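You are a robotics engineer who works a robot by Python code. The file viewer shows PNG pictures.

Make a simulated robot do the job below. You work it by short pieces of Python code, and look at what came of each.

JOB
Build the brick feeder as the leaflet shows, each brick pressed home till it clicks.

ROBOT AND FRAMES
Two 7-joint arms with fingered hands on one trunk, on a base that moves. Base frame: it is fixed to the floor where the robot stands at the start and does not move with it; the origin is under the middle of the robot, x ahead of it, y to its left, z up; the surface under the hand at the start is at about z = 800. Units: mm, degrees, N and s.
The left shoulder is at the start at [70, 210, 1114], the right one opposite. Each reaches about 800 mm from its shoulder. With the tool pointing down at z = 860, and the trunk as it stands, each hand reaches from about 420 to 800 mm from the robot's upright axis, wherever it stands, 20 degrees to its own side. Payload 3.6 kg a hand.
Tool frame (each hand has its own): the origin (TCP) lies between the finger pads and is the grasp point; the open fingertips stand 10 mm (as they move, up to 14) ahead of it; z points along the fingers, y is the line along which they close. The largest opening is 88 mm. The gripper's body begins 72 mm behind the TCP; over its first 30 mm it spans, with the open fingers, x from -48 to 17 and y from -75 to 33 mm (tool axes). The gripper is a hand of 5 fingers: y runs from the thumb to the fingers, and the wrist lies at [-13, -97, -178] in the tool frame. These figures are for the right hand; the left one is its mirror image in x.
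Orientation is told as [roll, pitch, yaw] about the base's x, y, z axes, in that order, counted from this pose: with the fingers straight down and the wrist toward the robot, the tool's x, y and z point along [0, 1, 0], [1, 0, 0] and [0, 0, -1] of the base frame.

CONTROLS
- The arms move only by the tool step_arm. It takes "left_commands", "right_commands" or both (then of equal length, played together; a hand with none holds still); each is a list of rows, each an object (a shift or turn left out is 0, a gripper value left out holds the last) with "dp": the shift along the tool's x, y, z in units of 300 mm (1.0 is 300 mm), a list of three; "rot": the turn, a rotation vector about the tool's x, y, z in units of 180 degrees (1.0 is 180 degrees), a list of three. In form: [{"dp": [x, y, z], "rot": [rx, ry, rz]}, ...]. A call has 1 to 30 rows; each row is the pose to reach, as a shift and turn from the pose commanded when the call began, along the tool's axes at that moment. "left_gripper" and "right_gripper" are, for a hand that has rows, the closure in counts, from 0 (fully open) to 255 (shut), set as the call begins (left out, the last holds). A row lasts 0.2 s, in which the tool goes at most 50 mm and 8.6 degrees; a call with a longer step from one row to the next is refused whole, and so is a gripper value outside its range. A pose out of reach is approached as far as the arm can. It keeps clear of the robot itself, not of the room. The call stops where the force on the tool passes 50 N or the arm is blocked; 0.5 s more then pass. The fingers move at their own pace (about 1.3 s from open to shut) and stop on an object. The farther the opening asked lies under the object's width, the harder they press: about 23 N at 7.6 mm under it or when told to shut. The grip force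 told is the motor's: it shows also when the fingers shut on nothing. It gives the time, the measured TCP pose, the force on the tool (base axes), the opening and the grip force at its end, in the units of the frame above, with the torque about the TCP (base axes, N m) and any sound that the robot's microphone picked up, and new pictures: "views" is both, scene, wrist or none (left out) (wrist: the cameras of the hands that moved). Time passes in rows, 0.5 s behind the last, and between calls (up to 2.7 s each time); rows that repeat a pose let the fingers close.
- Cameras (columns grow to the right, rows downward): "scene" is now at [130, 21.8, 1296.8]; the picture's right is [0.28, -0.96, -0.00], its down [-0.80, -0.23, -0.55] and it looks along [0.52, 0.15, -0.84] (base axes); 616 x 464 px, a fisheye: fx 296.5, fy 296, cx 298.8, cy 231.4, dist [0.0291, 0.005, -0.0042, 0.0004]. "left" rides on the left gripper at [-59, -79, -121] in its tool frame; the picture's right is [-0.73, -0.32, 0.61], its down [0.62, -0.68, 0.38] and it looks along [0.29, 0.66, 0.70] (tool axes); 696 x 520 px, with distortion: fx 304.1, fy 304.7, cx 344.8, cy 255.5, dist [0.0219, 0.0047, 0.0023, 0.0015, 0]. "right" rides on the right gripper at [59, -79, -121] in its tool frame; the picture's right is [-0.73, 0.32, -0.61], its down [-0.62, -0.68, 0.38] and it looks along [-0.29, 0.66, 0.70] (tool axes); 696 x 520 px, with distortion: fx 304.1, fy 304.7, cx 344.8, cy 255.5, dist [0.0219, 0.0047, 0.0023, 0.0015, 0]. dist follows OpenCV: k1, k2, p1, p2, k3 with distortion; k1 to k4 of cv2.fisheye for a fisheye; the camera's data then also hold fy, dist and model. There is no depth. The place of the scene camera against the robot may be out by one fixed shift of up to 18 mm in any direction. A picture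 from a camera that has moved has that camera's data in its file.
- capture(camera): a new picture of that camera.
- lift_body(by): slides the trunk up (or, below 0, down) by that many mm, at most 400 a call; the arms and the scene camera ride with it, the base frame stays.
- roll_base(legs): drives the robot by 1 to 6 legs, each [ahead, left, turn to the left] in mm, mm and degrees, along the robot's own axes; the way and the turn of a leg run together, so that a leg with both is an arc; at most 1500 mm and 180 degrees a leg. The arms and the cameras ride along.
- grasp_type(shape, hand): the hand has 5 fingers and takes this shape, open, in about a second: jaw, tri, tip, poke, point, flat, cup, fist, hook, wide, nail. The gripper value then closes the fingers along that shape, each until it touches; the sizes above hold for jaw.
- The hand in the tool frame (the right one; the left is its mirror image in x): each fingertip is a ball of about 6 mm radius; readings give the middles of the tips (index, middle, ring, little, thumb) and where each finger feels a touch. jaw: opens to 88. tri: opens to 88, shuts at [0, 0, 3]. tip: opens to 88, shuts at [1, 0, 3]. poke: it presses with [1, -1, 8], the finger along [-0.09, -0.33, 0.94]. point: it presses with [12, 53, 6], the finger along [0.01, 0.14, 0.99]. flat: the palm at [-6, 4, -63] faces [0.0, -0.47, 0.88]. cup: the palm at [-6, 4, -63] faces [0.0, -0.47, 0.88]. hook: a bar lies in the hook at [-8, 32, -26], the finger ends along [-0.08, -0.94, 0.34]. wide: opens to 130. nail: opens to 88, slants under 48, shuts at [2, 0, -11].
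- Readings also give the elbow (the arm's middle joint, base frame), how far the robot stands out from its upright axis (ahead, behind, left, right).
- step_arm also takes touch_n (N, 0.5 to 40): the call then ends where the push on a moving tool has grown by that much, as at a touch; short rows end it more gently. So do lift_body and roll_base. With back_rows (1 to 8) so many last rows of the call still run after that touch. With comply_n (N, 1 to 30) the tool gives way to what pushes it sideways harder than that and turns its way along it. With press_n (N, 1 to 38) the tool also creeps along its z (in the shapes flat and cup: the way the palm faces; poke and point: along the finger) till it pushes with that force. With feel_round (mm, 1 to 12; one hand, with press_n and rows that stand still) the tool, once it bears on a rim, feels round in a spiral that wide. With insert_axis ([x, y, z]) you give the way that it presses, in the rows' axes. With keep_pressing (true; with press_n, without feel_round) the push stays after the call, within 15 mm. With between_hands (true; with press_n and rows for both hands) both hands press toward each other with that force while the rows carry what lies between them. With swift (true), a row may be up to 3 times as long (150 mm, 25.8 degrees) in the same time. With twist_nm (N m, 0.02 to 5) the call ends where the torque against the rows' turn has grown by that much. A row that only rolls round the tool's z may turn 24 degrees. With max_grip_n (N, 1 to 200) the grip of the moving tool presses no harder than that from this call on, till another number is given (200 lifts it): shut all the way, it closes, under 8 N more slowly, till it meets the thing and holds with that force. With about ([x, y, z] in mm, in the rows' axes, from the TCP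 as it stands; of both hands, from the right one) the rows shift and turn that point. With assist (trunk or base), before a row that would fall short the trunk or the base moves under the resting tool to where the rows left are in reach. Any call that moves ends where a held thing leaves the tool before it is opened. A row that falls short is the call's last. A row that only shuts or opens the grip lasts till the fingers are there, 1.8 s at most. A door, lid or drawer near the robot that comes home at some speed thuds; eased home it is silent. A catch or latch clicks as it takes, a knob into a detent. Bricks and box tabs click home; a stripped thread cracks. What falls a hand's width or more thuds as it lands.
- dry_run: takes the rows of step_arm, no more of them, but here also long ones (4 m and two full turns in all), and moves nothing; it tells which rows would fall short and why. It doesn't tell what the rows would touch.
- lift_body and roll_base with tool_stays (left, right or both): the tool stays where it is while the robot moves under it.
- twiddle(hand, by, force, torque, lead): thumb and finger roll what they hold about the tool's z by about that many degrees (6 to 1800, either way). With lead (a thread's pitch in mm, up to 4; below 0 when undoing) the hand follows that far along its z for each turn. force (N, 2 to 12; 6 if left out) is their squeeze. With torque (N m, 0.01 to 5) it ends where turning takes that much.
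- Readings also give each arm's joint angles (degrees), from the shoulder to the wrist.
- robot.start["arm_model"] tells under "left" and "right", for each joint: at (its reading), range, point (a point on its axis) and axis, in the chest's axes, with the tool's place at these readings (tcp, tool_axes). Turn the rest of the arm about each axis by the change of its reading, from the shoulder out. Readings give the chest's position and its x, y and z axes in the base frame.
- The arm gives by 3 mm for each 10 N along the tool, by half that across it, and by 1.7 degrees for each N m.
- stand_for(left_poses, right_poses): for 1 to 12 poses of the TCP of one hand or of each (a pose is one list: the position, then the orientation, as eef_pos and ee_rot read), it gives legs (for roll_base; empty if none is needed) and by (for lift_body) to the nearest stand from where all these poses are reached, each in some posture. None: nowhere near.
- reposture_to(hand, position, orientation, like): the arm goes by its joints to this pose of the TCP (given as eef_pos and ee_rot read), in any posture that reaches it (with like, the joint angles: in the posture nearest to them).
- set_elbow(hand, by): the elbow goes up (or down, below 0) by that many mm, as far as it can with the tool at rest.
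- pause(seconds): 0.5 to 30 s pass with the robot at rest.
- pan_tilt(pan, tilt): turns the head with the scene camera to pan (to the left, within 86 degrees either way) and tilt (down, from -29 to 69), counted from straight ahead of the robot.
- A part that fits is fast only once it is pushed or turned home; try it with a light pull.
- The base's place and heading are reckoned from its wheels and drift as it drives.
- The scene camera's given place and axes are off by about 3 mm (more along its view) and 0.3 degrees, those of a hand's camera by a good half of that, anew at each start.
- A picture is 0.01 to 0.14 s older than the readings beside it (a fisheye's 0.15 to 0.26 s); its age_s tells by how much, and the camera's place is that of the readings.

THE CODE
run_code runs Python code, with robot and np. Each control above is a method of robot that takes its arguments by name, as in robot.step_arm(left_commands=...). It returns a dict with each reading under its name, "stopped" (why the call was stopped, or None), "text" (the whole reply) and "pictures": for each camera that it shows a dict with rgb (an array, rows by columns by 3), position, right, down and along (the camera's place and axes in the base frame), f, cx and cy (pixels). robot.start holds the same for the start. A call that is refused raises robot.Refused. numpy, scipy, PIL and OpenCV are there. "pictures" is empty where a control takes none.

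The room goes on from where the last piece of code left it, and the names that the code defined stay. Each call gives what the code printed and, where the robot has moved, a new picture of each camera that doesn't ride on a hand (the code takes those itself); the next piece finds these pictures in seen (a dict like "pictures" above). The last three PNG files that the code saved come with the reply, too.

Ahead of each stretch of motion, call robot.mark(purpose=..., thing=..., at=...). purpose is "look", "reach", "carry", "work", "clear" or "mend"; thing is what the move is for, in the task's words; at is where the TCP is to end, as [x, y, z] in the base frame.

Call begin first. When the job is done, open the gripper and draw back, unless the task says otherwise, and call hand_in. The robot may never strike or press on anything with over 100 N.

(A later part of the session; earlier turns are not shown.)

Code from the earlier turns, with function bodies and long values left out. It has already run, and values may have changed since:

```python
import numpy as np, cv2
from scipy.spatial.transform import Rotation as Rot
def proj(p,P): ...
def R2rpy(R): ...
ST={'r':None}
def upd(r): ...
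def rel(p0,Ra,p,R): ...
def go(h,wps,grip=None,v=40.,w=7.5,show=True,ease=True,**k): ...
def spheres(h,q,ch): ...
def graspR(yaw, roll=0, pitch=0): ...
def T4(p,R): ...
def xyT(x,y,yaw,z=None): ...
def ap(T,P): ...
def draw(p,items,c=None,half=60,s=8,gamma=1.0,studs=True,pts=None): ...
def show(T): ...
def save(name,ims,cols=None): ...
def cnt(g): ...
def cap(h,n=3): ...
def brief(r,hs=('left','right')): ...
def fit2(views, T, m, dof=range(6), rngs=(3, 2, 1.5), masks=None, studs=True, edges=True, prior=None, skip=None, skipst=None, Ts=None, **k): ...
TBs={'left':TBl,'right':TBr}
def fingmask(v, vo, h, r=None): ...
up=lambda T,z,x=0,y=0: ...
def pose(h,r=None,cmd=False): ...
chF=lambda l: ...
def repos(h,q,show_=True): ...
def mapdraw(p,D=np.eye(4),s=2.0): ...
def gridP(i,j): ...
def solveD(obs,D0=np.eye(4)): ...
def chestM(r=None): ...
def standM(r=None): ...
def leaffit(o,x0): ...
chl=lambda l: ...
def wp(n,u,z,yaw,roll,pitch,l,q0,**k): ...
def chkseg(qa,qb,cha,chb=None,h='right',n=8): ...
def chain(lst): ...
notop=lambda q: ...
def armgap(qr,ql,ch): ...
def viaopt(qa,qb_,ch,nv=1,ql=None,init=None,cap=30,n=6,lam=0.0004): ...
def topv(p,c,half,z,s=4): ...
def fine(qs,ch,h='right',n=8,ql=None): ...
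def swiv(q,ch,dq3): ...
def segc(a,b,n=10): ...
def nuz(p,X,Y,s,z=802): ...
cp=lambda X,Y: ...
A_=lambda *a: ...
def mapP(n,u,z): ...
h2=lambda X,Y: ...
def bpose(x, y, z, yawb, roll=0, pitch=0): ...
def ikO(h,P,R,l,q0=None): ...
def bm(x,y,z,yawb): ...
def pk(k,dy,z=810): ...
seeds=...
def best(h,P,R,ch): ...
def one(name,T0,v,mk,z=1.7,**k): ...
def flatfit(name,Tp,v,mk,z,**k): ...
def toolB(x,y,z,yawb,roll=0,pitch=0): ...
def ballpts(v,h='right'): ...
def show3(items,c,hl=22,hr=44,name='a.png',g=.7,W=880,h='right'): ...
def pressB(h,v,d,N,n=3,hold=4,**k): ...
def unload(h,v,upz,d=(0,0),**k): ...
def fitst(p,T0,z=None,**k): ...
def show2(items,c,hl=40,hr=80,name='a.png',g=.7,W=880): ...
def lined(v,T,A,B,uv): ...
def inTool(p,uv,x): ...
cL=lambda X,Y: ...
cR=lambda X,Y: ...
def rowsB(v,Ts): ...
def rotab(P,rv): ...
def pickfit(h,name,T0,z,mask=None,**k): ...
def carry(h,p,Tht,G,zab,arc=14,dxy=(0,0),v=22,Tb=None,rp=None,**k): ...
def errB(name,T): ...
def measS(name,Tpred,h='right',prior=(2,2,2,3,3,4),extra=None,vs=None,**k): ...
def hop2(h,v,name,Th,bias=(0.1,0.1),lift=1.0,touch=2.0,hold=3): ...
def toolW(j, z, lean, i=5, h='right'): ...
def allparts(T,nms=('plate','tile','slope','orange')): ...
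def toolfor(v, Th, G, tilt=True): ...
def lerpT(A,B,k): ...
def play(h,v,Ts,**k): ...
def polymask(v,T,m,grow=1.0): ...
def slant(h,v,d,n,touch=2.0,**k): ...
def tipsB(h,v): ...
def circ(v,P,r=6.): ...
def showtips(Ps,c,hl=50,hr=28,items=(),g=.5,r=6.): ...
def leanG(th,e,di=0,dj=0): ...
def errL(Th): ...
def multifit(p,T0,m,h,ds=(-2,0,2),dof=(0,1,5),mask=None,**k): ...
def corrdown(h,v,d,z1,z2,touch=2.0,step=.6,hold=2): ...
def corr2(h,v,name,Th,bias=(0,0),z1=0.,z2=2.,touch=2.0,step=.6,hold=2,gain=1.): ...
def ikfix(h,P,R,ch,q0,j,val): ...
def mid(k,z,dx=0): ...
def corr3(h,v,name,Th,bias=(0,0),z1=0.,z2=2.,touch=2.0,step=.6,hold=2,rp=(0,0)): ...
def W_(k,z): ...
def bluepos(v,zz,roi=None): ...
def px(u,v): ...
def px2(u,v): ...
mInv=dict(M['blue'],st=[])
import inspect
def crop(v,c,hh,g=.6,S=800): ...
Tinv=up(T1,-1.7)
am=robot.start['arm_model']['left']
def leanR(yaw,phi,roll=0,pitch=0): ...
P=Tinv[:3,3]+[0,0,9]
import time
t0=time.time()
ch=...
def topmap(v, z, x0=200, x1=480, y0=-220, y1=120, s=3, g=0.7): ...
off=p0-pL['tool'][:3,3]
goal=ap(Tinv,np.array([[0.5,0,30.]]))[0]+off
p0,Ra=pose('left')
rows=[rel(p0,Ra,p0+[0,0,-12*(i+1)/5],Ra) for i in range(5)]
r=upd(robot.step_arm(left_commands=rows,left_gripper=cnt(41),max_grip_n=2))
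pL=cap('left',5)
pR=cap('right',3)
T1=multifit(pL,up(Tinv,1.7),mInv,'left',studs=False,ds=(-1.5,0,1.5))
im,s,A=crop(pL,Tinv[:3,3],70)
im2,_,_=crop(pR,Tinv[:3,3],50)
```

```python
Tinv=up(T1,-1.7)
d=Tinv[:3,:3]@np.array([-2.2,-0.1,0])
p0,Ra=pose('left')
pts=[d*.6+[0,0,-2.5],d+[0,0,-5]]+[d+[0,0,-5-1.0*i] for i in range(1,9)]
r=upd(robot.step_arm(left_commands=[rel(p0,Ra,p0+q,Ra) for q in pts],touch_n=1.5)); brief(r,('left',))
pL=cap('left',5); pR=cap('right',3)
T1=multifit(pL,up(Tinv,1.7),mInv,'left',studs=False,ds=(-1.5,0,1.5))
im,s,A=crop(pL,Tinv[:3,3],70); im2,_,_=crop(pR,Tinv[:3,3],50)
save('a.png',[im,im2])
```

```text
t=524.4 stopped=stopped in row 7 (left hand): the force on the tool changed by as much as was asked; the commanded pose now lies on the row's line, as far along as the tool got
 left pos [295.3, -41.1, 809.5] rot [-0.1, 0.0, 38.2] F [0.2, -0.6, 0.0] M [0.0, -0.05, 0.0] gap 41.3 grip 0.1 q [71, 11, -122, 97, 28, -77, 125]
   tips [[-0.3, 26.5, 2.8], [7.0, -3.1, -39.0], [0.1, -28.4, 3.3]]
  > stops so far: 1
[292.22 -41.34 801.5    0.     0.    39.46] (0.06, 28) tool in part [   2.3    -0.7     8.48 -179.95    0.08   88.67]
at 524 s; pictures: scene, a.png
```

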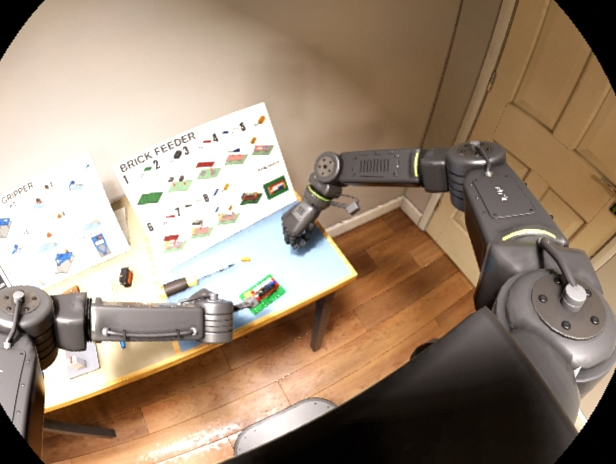

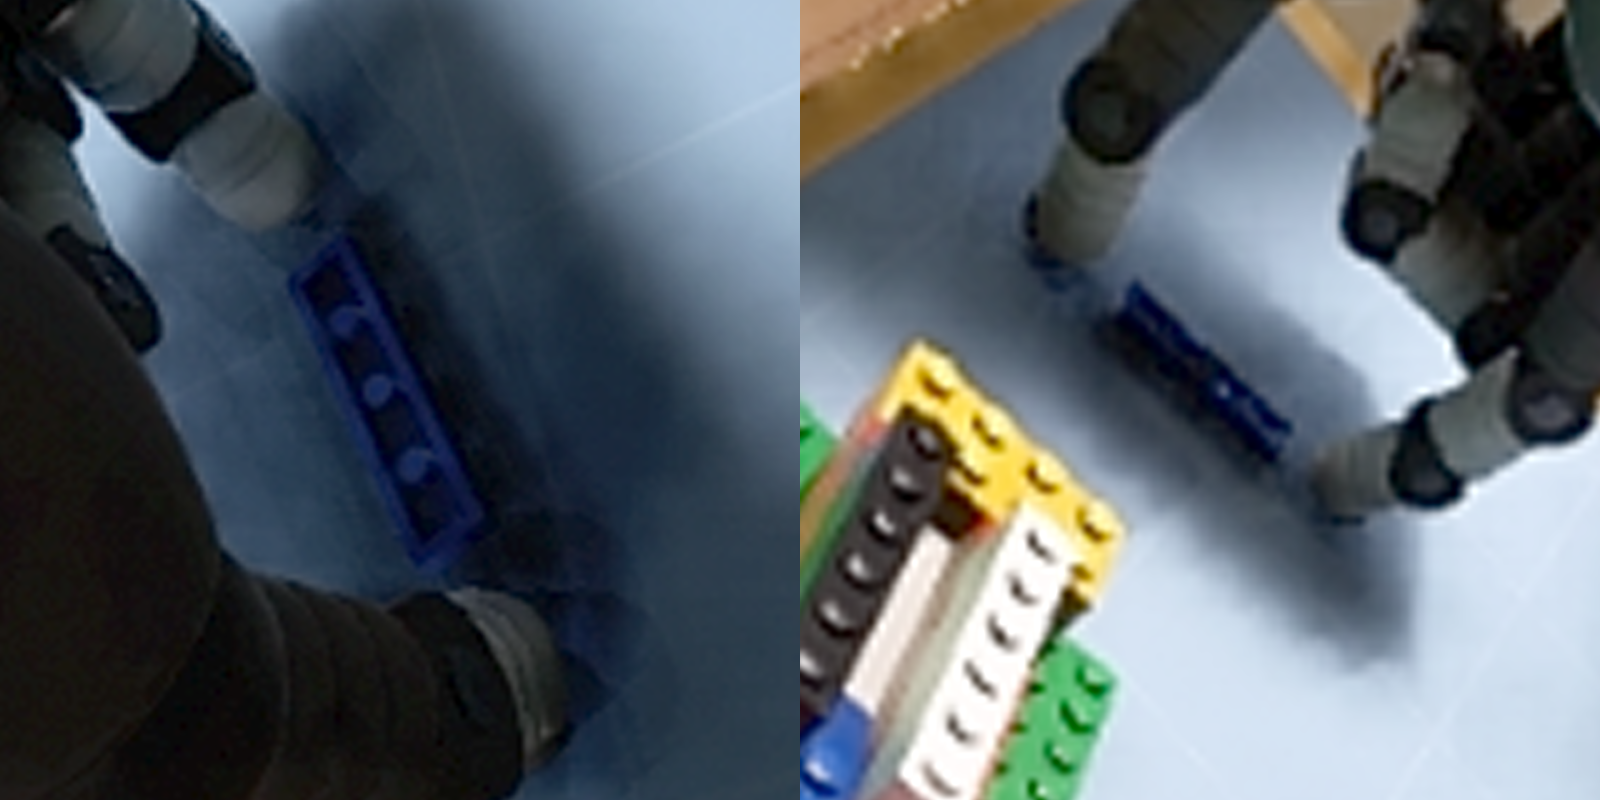

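```python
r=upd(robot.step_arm(left_commands=[{'dp':[0,0,0]}],left_gripper=cnt(22),max_grip_n=2)); brief(r,('left',))
p0,Ra=pose('left')
goal=np.array([285,-19,p0[2]+0.8])
robot.mark(purpose='mend',thing='blue 1x4 plate',at=[float(x) for x in goal])
n=12; rows=[]
for i in range(n):
    k=(i+1)/n; k=0.6*k+0.4*(0.5-0.5*np.cos(np.pi*k))
    P_=p0+(goal-p0)*k; P_[2]=p0[2]+(2.0 if i<n-2 else 1.4 if i<n-1 else .8)
    rows.append(rel(p0,Ra,P_,graspR(38.2-78.2*k)))
r=upd(robot.step_arm(left_commands=rows)); brief(r,('left',))
pL=cap('left',3); pR=cap('right',3)
c=pL['tool'][:3,3]-[0,0,7]
im,s,A=crop(pL,c,70); im2,_,_=crop(pR,c,50)
save('a.png',[im,im2])
```

```text
t=525.7 stopped=None
 left pos [294.8, -40.7, 809.7] rot [-0.1, 0.0, 38.2] F [0.6, -0.5, 2.1] M [0.01, -0.01, 0.0] gap 27.2 grip 2.5 q [71, 12, -122, 97, 28, -77, 125]
   tips [[-0.8, 18.4, 3.2], [7.1, -3.2, -41.8], [0.1, -19.9, 2.8]]
  > left_mean force: [0.39, 0.25, 1.33]
  > left_touch: [[-1.1, 15.2, 5.5], -, -, -, [-0.3, -15.6, 6.0]]
  > stops so far: 1
t=527.1 stopped=stopped in row 5 (left hand): the held thing left the tool; the commanded pose is now the measured one
 left pos [293.9, -35.1, 811.2] rot [0.2, 0.1, 22.3] F [0.1, -0.1, -0.2] M [-0.02, 0.01, 0.01] gap 22.0 grip 2.1 q [74, 15, -126, 101, 22, -67, 116]
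   tips [[-0.4, 13.7, 2.9], [6.8, -2.4, -41.1], [0.1, -16.1, 1.5]]
  > stops so far: 1
at 527 s; pictures: scene, a.png
```

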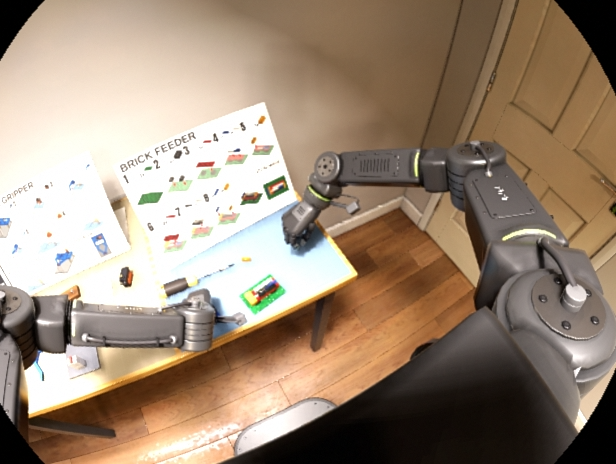

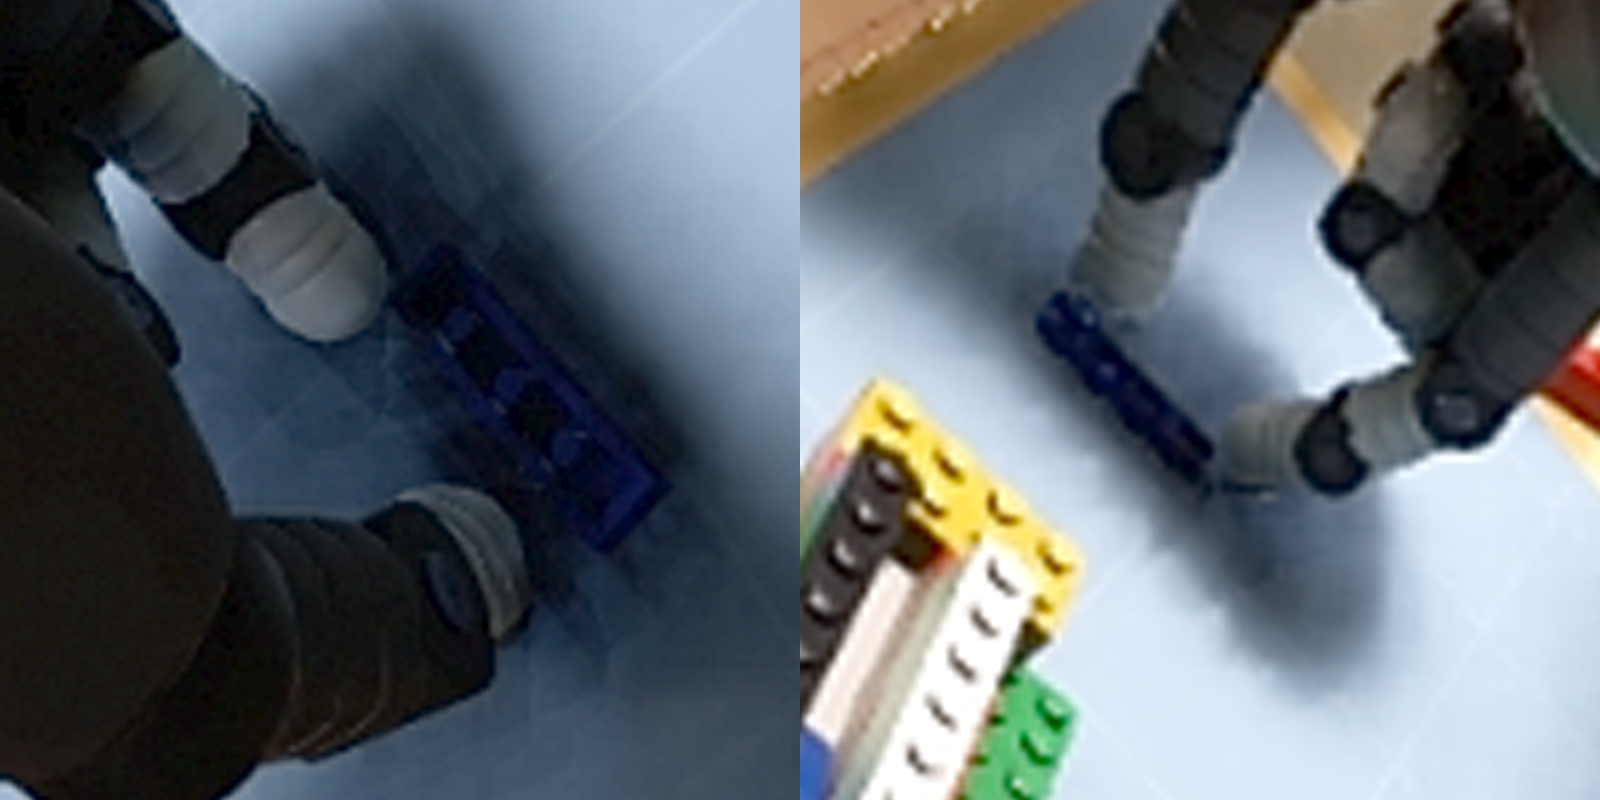

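```python
pL=cap('left',5)
best_=[]
for dy in (-6,-3,0,3):
  for a in (-10,-4,2):
    T,e=fit2([pL],up(Tinv@xyT(0,dy,0,a),1.7),mInv,dof=(0,1,5),rngs=(3,2,1.5),masks=[fingmask(pL,pL,'left')],studs=False); best_.append((e[1]/(e[0]+.1),T,e))
best_.sort(key=lambda x:-x[0]); T1=best_[0][1]
for b in best_[:3]: print(show(b[1]),b[2])
print('tool in part',show(np.linalg.inv(T1)@pL['tool']))
save('a.png',[draw(pL,[(T1,mInv)],half=70,s=7,gamma=.5,studs=False)])
ch=chl(155)
Ps=ap(TBs['left'],np.array([[-36,0,32.]]))[0]; print(Ps)
for yaw,phi,Pq in [(-40,-65,[285,-18,808]),(-40,0,[285,-18,808]),(-40,35,[285,-18,808]),(38,25,Ps),(38,35,Ps),(38,0,Ps),(-142,-45,Ps)]:
    o=best('left',np.array(Pq,float),leanR(yaw,phi),ch); print(yaw,phi,np.round(o[0]).astype(int),round(o[1]))
```

```text
Traceback (most recent call last):
  File "code322", line 5, in <module>
    T,e=fit2([pL],up(Tinv@xyT(0,dy,0,a),1.7),mInv,dof=(0,1,5),rngs=(3,2,1.5),masks=[fingmask(pL,pL,'left')],studs=False); best_.append((e[1]/(e[0]+.1),T,e))
        ~~~~^^^^^^^^^^^^^^^^^^^^^^^^^^^^^^^^^^^^^^^^^^^^^^^^^^^^^^^^^^^^^^^^^^^^^^^^^^^^^^^^^^^^^^^^^^^^^^^^^^^^^^^^^^^^
ValueError: need at least one array to concatenate
at 527 s; pictures: none, as the robot has not moved
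```

```python
def gridfit(p,T0,m,h,dxs=(0,),dys=(0,),das=(0,),dof=(0,1,5),mask=None,**k):
    mk=fingmask(p,p,h); mk=mk if mask is None else mk|mask; b=[]
    for dx in dxs:
      for dy in dys:
        for a in das:
            try: T,e=fit2([p],T0@xyT(dx,dy,0,a),m,dof=dof,rngs=(3,2,1.5),masks=[mk],**k); b.append((e[1]/(e[0]+.1),T,e))
            except ValueError: pass
    b.sort(key=lambda x:-x[0])
    for x in b[:3]: print(show(x[1]),x[2])
    print('tool in part',show(np.linalg.inv(b[0][1])@p['tool'])); return b[0][1]
T1=gridfit(pL,up(Tinv,1.7),mInv,'left',dxs=(0,3),dys=(-3,0,3),das=(-10,-4,2),studs=False)
save('a.png',[draw(pL,[(T1,mInv)],half=70,s=7,gamma=.5,studs=False)])
ch=chl(155)
Ps=ap(TBs['left'],np.array([[-36,0,32.]]))[0]; print(Ps)
for yaw,phi,Pq in [(-40,-65,[285,-18,808]),(-40,0,[285,-18,808]),(-40,35,[285,-18,808]),(38,25,Ps),(38,35,Ps),(38,0,Ps),(-142,-45,Ps)]:
    o=best('left',np.array(Pq,float),leanR(yaw,phi),ch); print(yaw,phi,np.round(o[0]).astype(int),round(o[1]))
```

```text
[339.17  -5.88 803.5    0.     0.    35.46] (0.21, 17)
[293.57 -36.85 803.5    0.     0.    42.01] (0.22, 17)
[291.15 -37.5  797.5    0.     0.    44.  ] (0.23, 14)
tool in part [ -55.34    3.49    8.04 -179.84   -0.31   76.91]
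[ 324.39 -124.16  831.57]
-40 -65 [ -9  15 -47  98 -65 -36   3] 38
-40 0 [  56   38 -101  100   43  -30   18] 44
-40 35 [  63   30 -112   73  -35   36  126] 35
38 25 [ -1   1 -45 102 -23 -63  71] 18
38 35 [  0   8 -48 103 -19 -54  82] 27
38 0 [ -3 -18 -38  91 -45 -77  52] 4
-142 -45 [  64   17 -109   70  -38   49   16] 32
at 527 s; pictures: a.png
```

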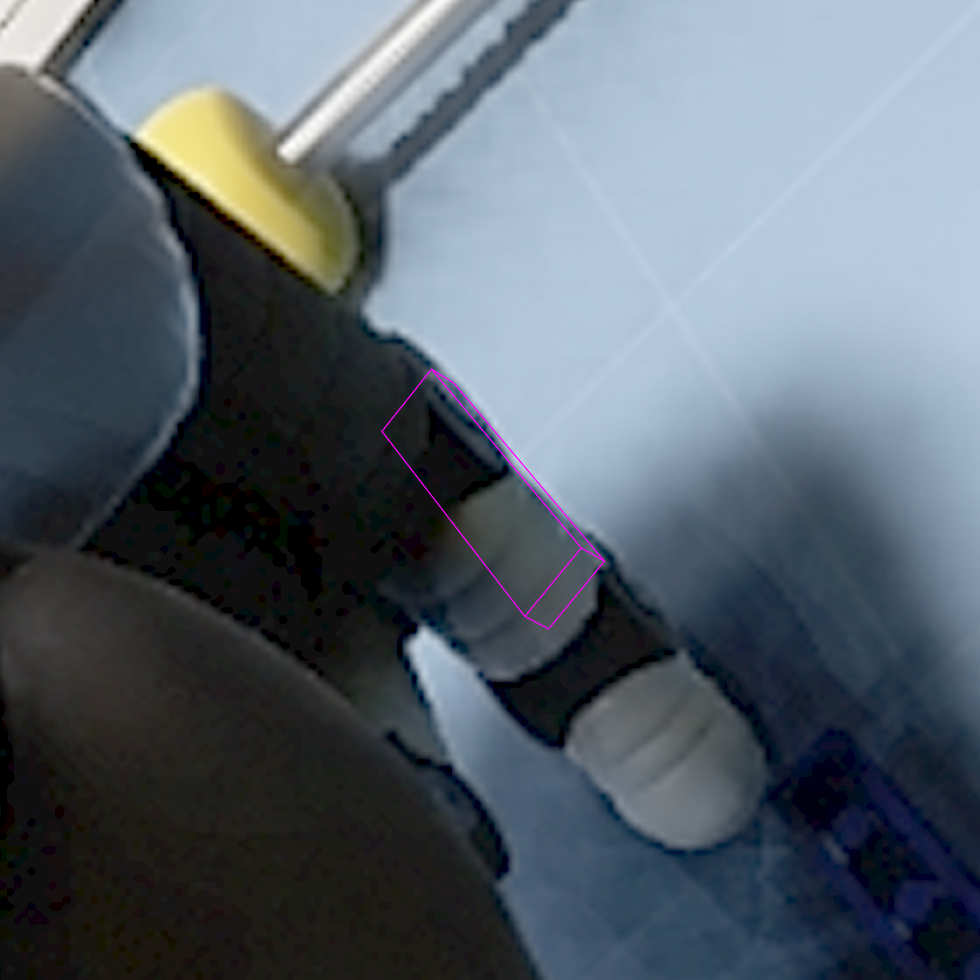

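```python
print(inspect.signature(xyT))
def gridfit(p,T0,m,h,dxs=(0,),dys=(0,),das=(0,),dof=(0,1,5),mask=None,**k):
    mk=fingmask(p,p,h); mk=mk if mask is None else mk|mask; b=[]
    for dx in dxs:
      for dy in dys:
        for a in das:
            try: T,e=fit2([p],T0@T4([dx,dy,0],Rot.from_euler('z',a,degrees=True).as_matrix()),m,dof=dof,rngs=(3,2,1.5),masks=[mk],**k); b.append((e[1]/(e[0]+.1),T,e))
            except ValueError: pass
    b.sort(key=lambda x:-x[0])
    for x in b[:3]: print(show(x[1]),x[2])
    print('tool in part',show(np.linalg.inv(b[0][1])@p['tool'])); return b[0][1]
T1=gridfit(pL,up(Tinv,1.7),mInv,'left',dxs=(0,3),dys=(-3,0,3),das=(-6,0,6),studs=False)
save('a.png',[draw(pL,[(T1,mInv)],half=70,s=7,gamma=.5,studs=False)])
```

```text
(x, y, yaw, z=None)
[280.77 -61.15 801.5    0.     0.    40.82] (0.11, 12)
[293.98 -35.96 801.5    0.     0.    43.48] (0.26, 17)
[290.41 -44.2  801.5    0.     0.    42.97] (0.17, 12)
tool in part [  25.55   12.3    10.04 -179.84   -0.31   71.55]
at 527 s; pictures: a.png
```

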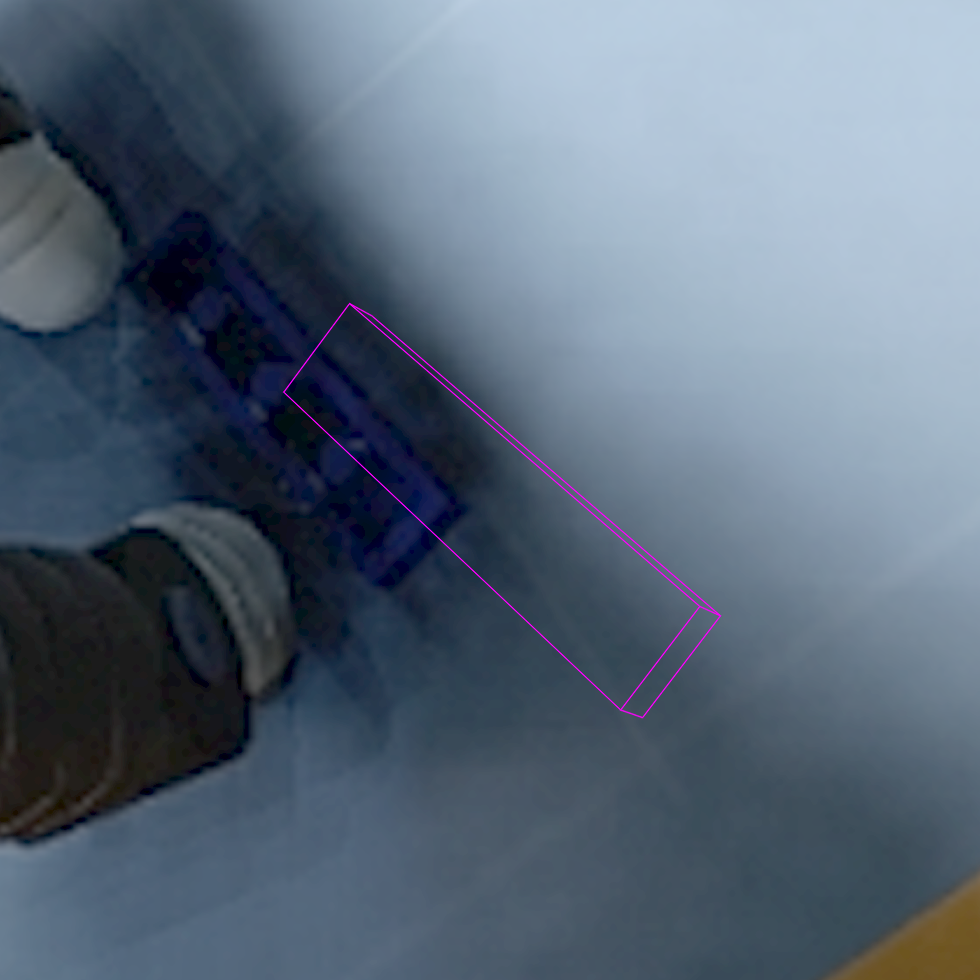

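```python
from scipy.optimize import minimize
from scipy.spatial import ConvexHull
def blueness(v):
    f=v['f32'] if 'f32' in v else v['rgb'].astype(np.float32)
    f=f.astype(np.float32); return (f[...,2]-f[...,1])/(f[...,2]+f[...,1]+12)
bx=np.array([[x,y,z] for x in(-15.9,15.9) for y in(-3.9,3.9) for z in(0,3.2)])
an=np.linspace(0,2*np.pi,12,endpoint=False)
sts=[np.array([[x+2.4*np.cos(a),2.4*np.sin(a),z] for a in an for z in(3.2,4.9)]) for x in(-12,-4,4,12)]
def silh(v,T,box,S=6):
    x0,y0,w,h=box; m=np.zeros((h*S,w*S),np.uint8)
    for Pts in [bx]+sts:
        uv=(proj(v,ap(T,Pts))-[x0,y0]+.5)*S-.5
        cv2.fillConvexPoly(m,cv2.convexHull(np.round(uv*16).astype(np.int32)),255,cv2.LINE_8,4)
    return cv2.resize(m.astype(np.float32)/255,(w,h),interpolation=cv2.INTER_AREA)
FLIP=T4([0,0,4.9],Rot.from_euler('x',180,degrees=True).as_matrix())
print(pL['f32'].max())
b=blueness(pL); im,s,A=crop(pL,Tinv[:3,3],70)
bb=cv2.warpAffine(np.clip(b*500,0,255).astype(np.uint8),A,(800,800),flags=cv2.INTER_CUBIC)
pR=cap('right',5); im2,s2,A2=crop(pR,Tinv[:3,3],50); bb2=cv2.warpAffine(np.clip(blueness(pR)*500,0,255).astype(np.uint8),A2,(800,800),flags=cv2.INTER_CUBIC)
save('a.png',[np.dstack([bb]*3),np.dstack([bb2]*3)])
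```

```text
255.0
at 527 s; pictures: a.png
```

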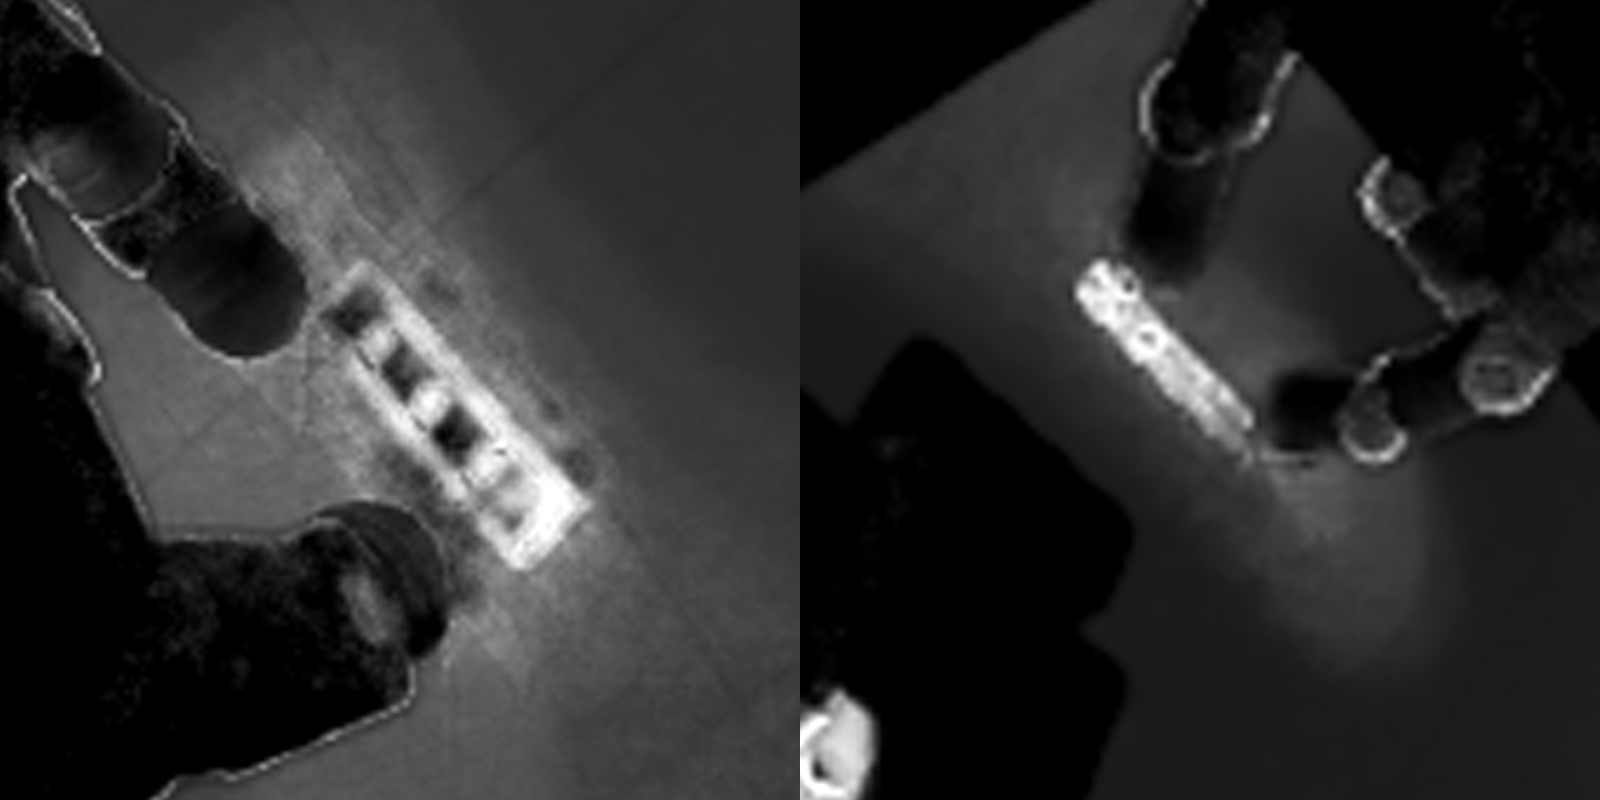

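```python
def dT(x): return T4(x[:3],Rot.from_rotvec(np.radians(x[3:])).as_matrix())
def silfit(vs,T0,post=np.eye(4),dof=(0,1,5),thr=.29,masks=None,prior=None,starts=((0,0),),pad=22,quiet=False):
    # pose = T0@dT(x)@post
    dat=[]
    for n_,v in enumerate(vs):
        uv=proj(v,ap(T0@post,bx)); x0,y0=np.maximum(np.floor(uv.min(0)).astype(int)-pad,0); x1,y1=np.minimum(np.ceil(uv.max(0)).astype(int)+pad,[696,520])
        b=blueness(v)[y0:y1,x0:x1]; sc=np.tanh((b-thr)/.06); sc=np.maximum(sc,cv2.morphologyEx(sc,cv2.MORPH_CLOSE,np.ones((5,5),np.uint8)))
        if masks is not None and masks[n_] is not None: sc=sc*(~masks[n_][y0:y1,x0:x1])
        dat.append((v,(x0,y0,x1-x0,y1-y0),sc))
    dof=list(dof); scl=np.array([1,1,1,6,2.5,2.5])[dof]
    def f(u):
        x=np.zeros(6); x[dof]=u*scl; T=T0@dT(x)@post
        c=-sum((silh(v,T,box)*sc).sum() for v,box,sc in dat)
        return c+(0 if prior is None else 3*((x/np.array(prior))**2).sum())
    res=[]
    for st in starts:
        u0=np.zeros(6); u0[:2]=st; u0=u0[dof]
        for sz in (1.5,.5):
            o=minimize(f,u0,method='Nelder-Mead',options={'initial_simplex':np.vstack([u0,u0+sz*np.eye(len(dof))]),'xatol':.02,'fatol':.05,'maxfev':500}); u0=o.x
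        res.append((o.fun,u0))
    res.sort(key=lambda x:x[0]); x=np.zeros(6); x[dof]=res[0][1]*scl; T=T0@dT(x)
    if not quiet: print('silfit',show(T),'score %.0f'%-res[0][0],'of',[int(silh(v,T@post,box).sum()) for v,box,sc in dat])
    return T
def drawsil(v,T,hh=50,g=.55,S=800,c=None):
    im,s,A=crop(v,ap(T,np.array([[0,0,2.]]))[0] if c is None else c,hh,g,S); im=im.copy()
    Pp=proj(v,ap(T,bx))*s+A[:,2]
    for a in range(8):
        for b_ in range(a):
            if (bx[a]!=bx[b_]).sum()==1: cv2.line(im,tuple(np.round(Pp[a]).astype(int)),tuple(np.round(Pp[b_]).astype(int)),(255,0,255),1,cv2.LINE_AA)
    for st in sts: cv2.polylines(im,[np.round(proj(v,ap(T,st[1::2]))*s+A[:,2]).astype(np.int32)],True,(255,255,0),1,cv2.LINE_AA)
    return im
Tinv=silfit([pL],Tinv,FLIP,starts=((0,0),(2,-2)))
print('tool in part',show(np.linalg.inv(Tinv)@pL['tool']))
save('a.png',[drawsil(pL,Tinv@FLIP),drawsil(pR,Tinv@FLIP,35)])
```

```text
silfit [290.99 -46.88 799.8    0.     0.    35.79] score 507 of [1011]
tool in part [   7.73    8.88   11.74 -179.84   -0.31   76.58]
at 527 s; pictures: a.png
```

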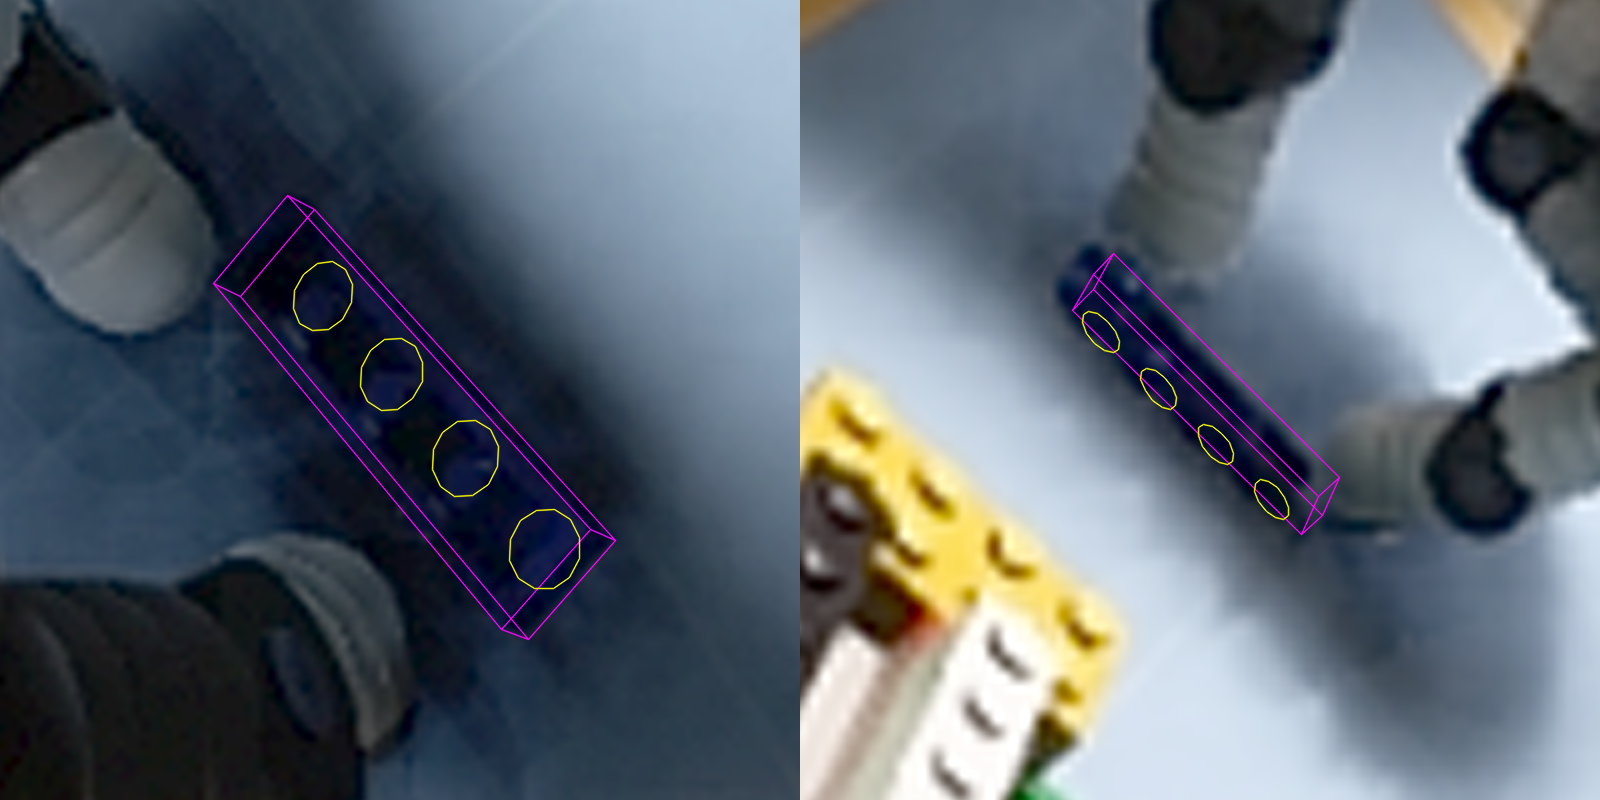

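```python
def rolled(a):
    R=Rot.from_euler('x',a,degrees=True).as_matrix(); Pts=np.vstack([bx]+sts)@R.T; c=R@np.array([0,0,1.6])
    return T4([-c[0],-c[1],-Pts[:,2].min()],R)
pL=cap('left',12); pR=cap('right',12)
def xform(v,T):
    w=dict(v); w['position']=ap(T,np.array([v['position']]))[0]
    for k in('right','down','along'): w[k]=T[:3,:3]@np.array(v[k])
    w['tool']=T@v['tool']; return w
R2L=TBs['left']@np.linalg.inv(TBs['right']); pRl=xform(pR,R2L)
outs=[]
for a in (180,133,227):
    print(a); T=silfit([pL],Tinv,rolled(a)); T2=silfit([pRl],Tinv,rolled(a)); outs.append(drawsil(pL,T@rolled(a),42,.4,600))
im2,_,_=crop(pR,ap(np.linalg.inv(R2L),np.array([Tinv[:3,3]]))[0],25,.4,600)
im1,_,_=crop(pL,Tinv[:3,3]+[0,0,2],42,.4,600)
save('a.png',outs); save('b.png',[im1,im2])
```

```text
180
silfit [291.11 -46.88 799.8    0.     0.    35.5 ] score 563 of [1007]
silfit [291.33 -48.54 799.8    0.     0.    34.43] score 104 of [179]
133
silfit [290.36 -47.8  799.8    0.     0.    34.79] score 462 of [860]
silfit [291.74 -50.3  799.8    0.     0.    32.23] score 110 of [162]
227
silfit [290.64 -47.45 799.8    0.     0.    35.41] score 542 of [1017]
silfit [292.04 -50.22 799.8    0.     0.    43.5 ] score 71 of [216]
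at 527 s; pictures: a.png, b.png
```

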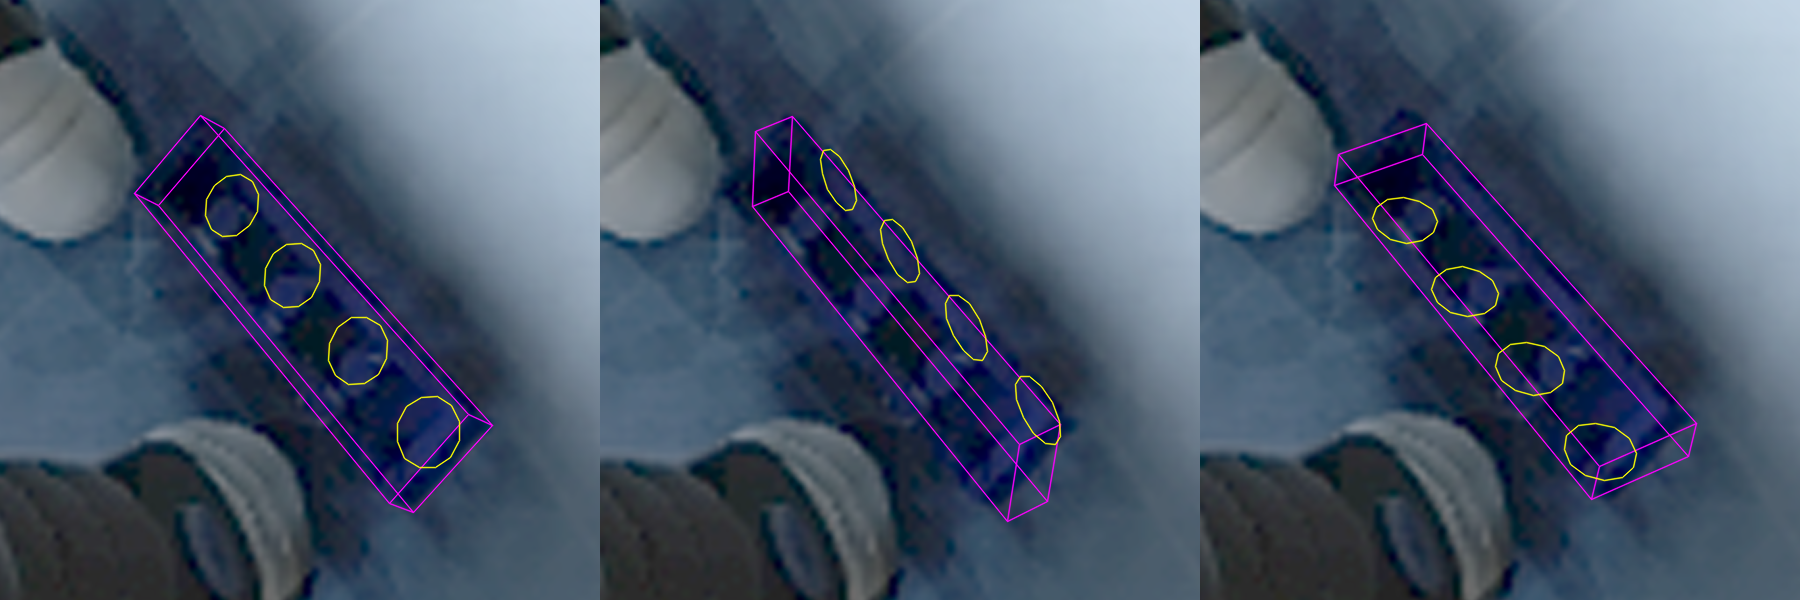

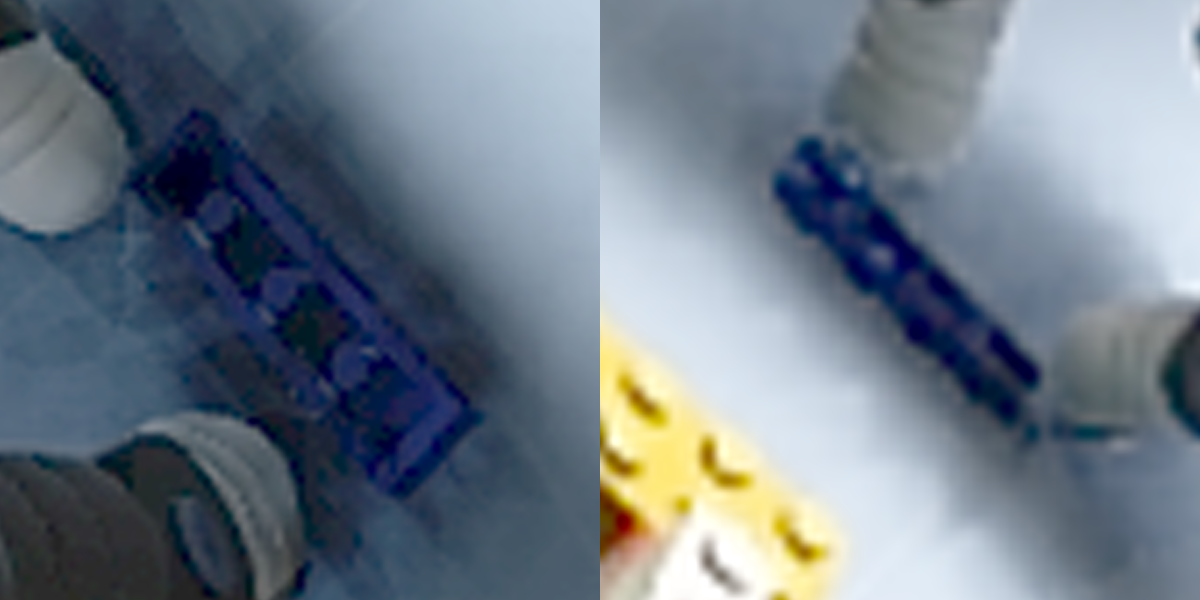

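```python
p0,Ra=pose('left'); off=p0-pL['tool'][:3,3]; print('off',off)
yawP=R2rpy(leanR(0,0))[2]+show(Tinv)[5]
robot.mark(purpose='mend',thing='blue 1x4 plate',at=[float(x) for x in ap(Tinv,np.array([[0.5,0,-4.]]))[0]])
goal=ap(Tinv,np.array([[0.7,0.6,20.]]))[0]+off
r=go('left',[(p0+[0,0,6],[0,-.3,25]),(goal,[0,-1.3,yawP])],v=8,show=False)
r=upd(robot.grasp_type(shape='nail',hand='left'))
p0,Ra=pose('left')
zs=[0,-1,-2.5,-5,-9,-13,-16]
r=upd(robot.step_arm(left_commands=[rel(p0,Ra,p0+[0,0,z],Ra) for z in zs],left_gripper=cnt(39),max_grip_n=3)); brief(r,('left',))
pL=cap('left',6); pR=cap('right',3)
Tinv=silfit([pL],Tinv,FLIP); print('tool in part',show(np.linalg.inv(Tinv)@pL['tool']))
tp=np.array(ST['r']['left_fingertips'])[[0,4]]; print(np.round(ap(np.linalg.inv(Tinv)@pL['tool'],tp),1))
save('a.png',[drawsil(pL,Tinv@FLIP,60),drawsil(xform(pR,R2L),Tinv@FLIP,45)])
```

```text
off [ 1.83  0.05 -0.34]
t=532.5 stopped=None
 left pos [292.4, -46.7, 802.4] rot [0.0, -1.4, 36.1] F [0.7, 0.1, -0.9] M [-0.03, 0.02, 0.03] gap 38.8 grip 0.1 q [69, 11, -122, 97, 24, -78, 124]
   tips [[-0.1, 25.0, -11.3], [6.4, -3.4, -39.2], [-1.4, -25.9, -12.0]]
  > stops so far: 1
silfit [291.55 -47.4  799.8    0.     0.    34.63] score 817 of [1015]
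tool in part [  0.78   1.57   3.07 178.62   0.01  91.32]
[[ 25.5   2.   15. ]
 [-25.4  -0.4  14.4]]
at 532 s; pictures: scene, a.png
```

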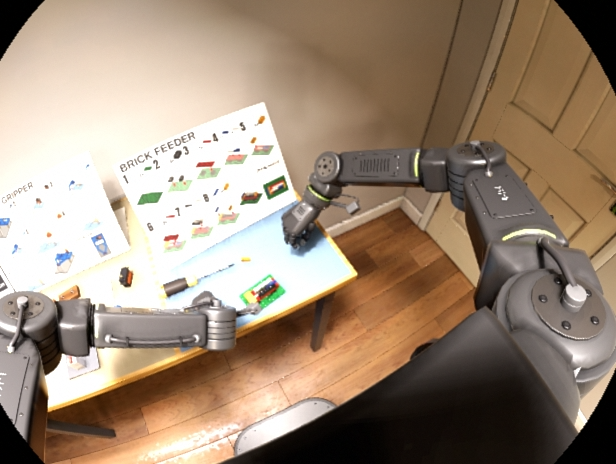

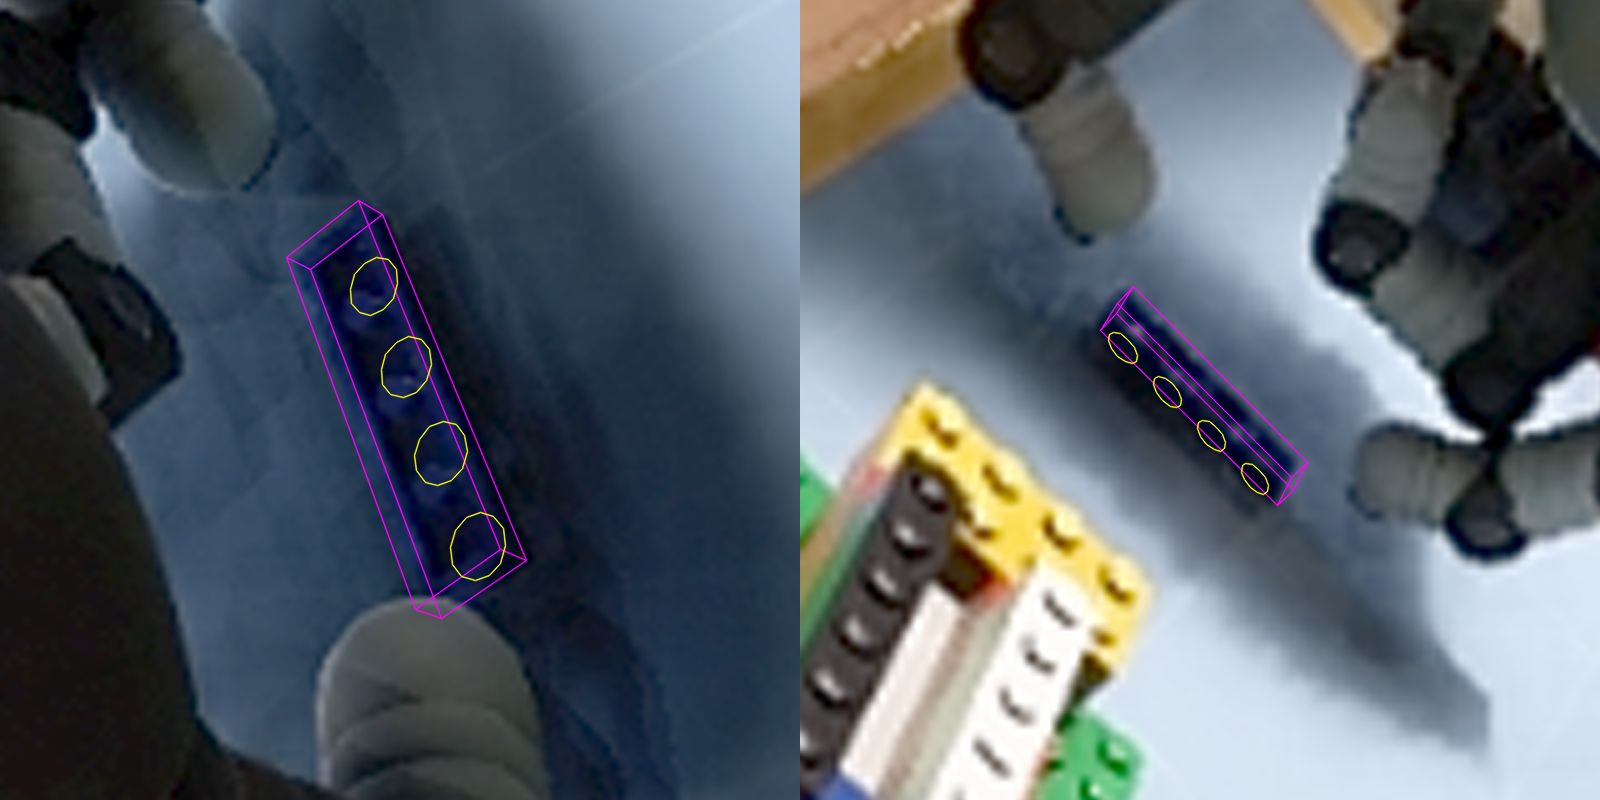

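```python
p0,Ra=pose('left'); d=Tinv[:3,:3]@np.array([0,-.6,0])
pts=[d+[0,0,-z] for z in (2.5,5,6.5,7.5,8.5,9.5,10.5,11.5)]
r=upd(robot.step_arm(left_commands=[rel(p0,Ra,p0+q,Ra) for q in pts],touch_n=2.0)); brief(r,('left',))
r=upd(robot.step_arm(left_commands=[{'dp':[0,0,0]}]*2,left_gripper=cnt(18),max_grip_n=3,press_n=3)); brief(r,('left',))
p0,Ra=pose('left')
goal=np.array([286,-19,p0[2]+1.0])
robot.mark(purpose='mend',thing='blue 1x4 plate',at=[float(x) for x in goal])
n=12; rows=[]
for i in range(n):
    k=(i+1)/n; k=0.6*k+0.4*(0.5-0.5*np.cos(np.pi*k))
    P_=p0+(goal-p0)*k; P_[2]=p0[2]+(2.8 if i<n-2 else 2.0 if i<n-1 else 1.2)
    rows.append(rel(p0,Ra,P_,graspR(36-76*k,0,-1.3)))
r=upd(robot.step_arm(left_commands=rows)); brief(r,('left',))
pL=cap('left',5); pR=cap('right',3)
c=pL['tool'][:3,3]+[0,0,7]
im,s,A=crop(pL,c,60); im2,_,_=crop(pR,c,45)
save('a.png',[im,im2])
```

```text
t=534.6 stopped=stopped in row 8 (left hand): the force on the tool changed by as much as was asked; the commanded pose now lies on the row's line, as far along as the tool got
 left pos [292.5, -47.5, 795.4] rot [0.0, -1.4, 36.1] F [-0.3, 0.2, 0.8] M [-0.02, 0.07, -0.02] gap 38.5 grip 0.2 q [68, 11, -122, 96, 23, -77, 124]
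   tips [[-0.1, 25.0, -11.3], [6.4, -3.4, -39.2], [-0.1, -25.6, -11.1]]
  > left_touch: [-, -, -, -, [2.5, -23.1, -3.3]]
  > stops so far: 1
t=536.1 stopped=None
 left pos [292.1, -48.2, 795.8] rot [0.0, -1.4, 36.1] F [-0.7, -0.1, 4.4] M [-0.05, 0.02, -0.04] gap 28.7 grip 3.2 q [67, 11, -122, 96, 23, -77, 124]
   tips [[-0.6, 20.1, -10.6], [7.8, -2.9, -43.5], [-1.7, -21.8, -11.7]]
  > left_mean force: [-1.07, -0.04, 4.14]
  > left_touch: [[-1.8, 16.2, -8.4], -, -, -, [-1.8, -18.8, -8.8]]
  > stops so far: 1
t=539.1 stopped=None
 left pos [285.6, -18.6, 796.7] rot [0.1, -1.3, -40.2] F [1.9, -0.3, 4.1] M [-0.07, -0.05, 0.0] gap 28.3 grip 3.6 q [80, 23, -136, 93, 7, -10, 77]
   tips [[0.0, 20.0, -12.6], [7.8, -2.9, -43.5], [-1.8, -19.8, -12.2]]
  > left_touch: [[-1.4, 16.4, -8.5], -, -, -, [-1.6, -15.5, -8.4]]
  > stops so far: 1
at 539 s; pictures: scene, a.png
```

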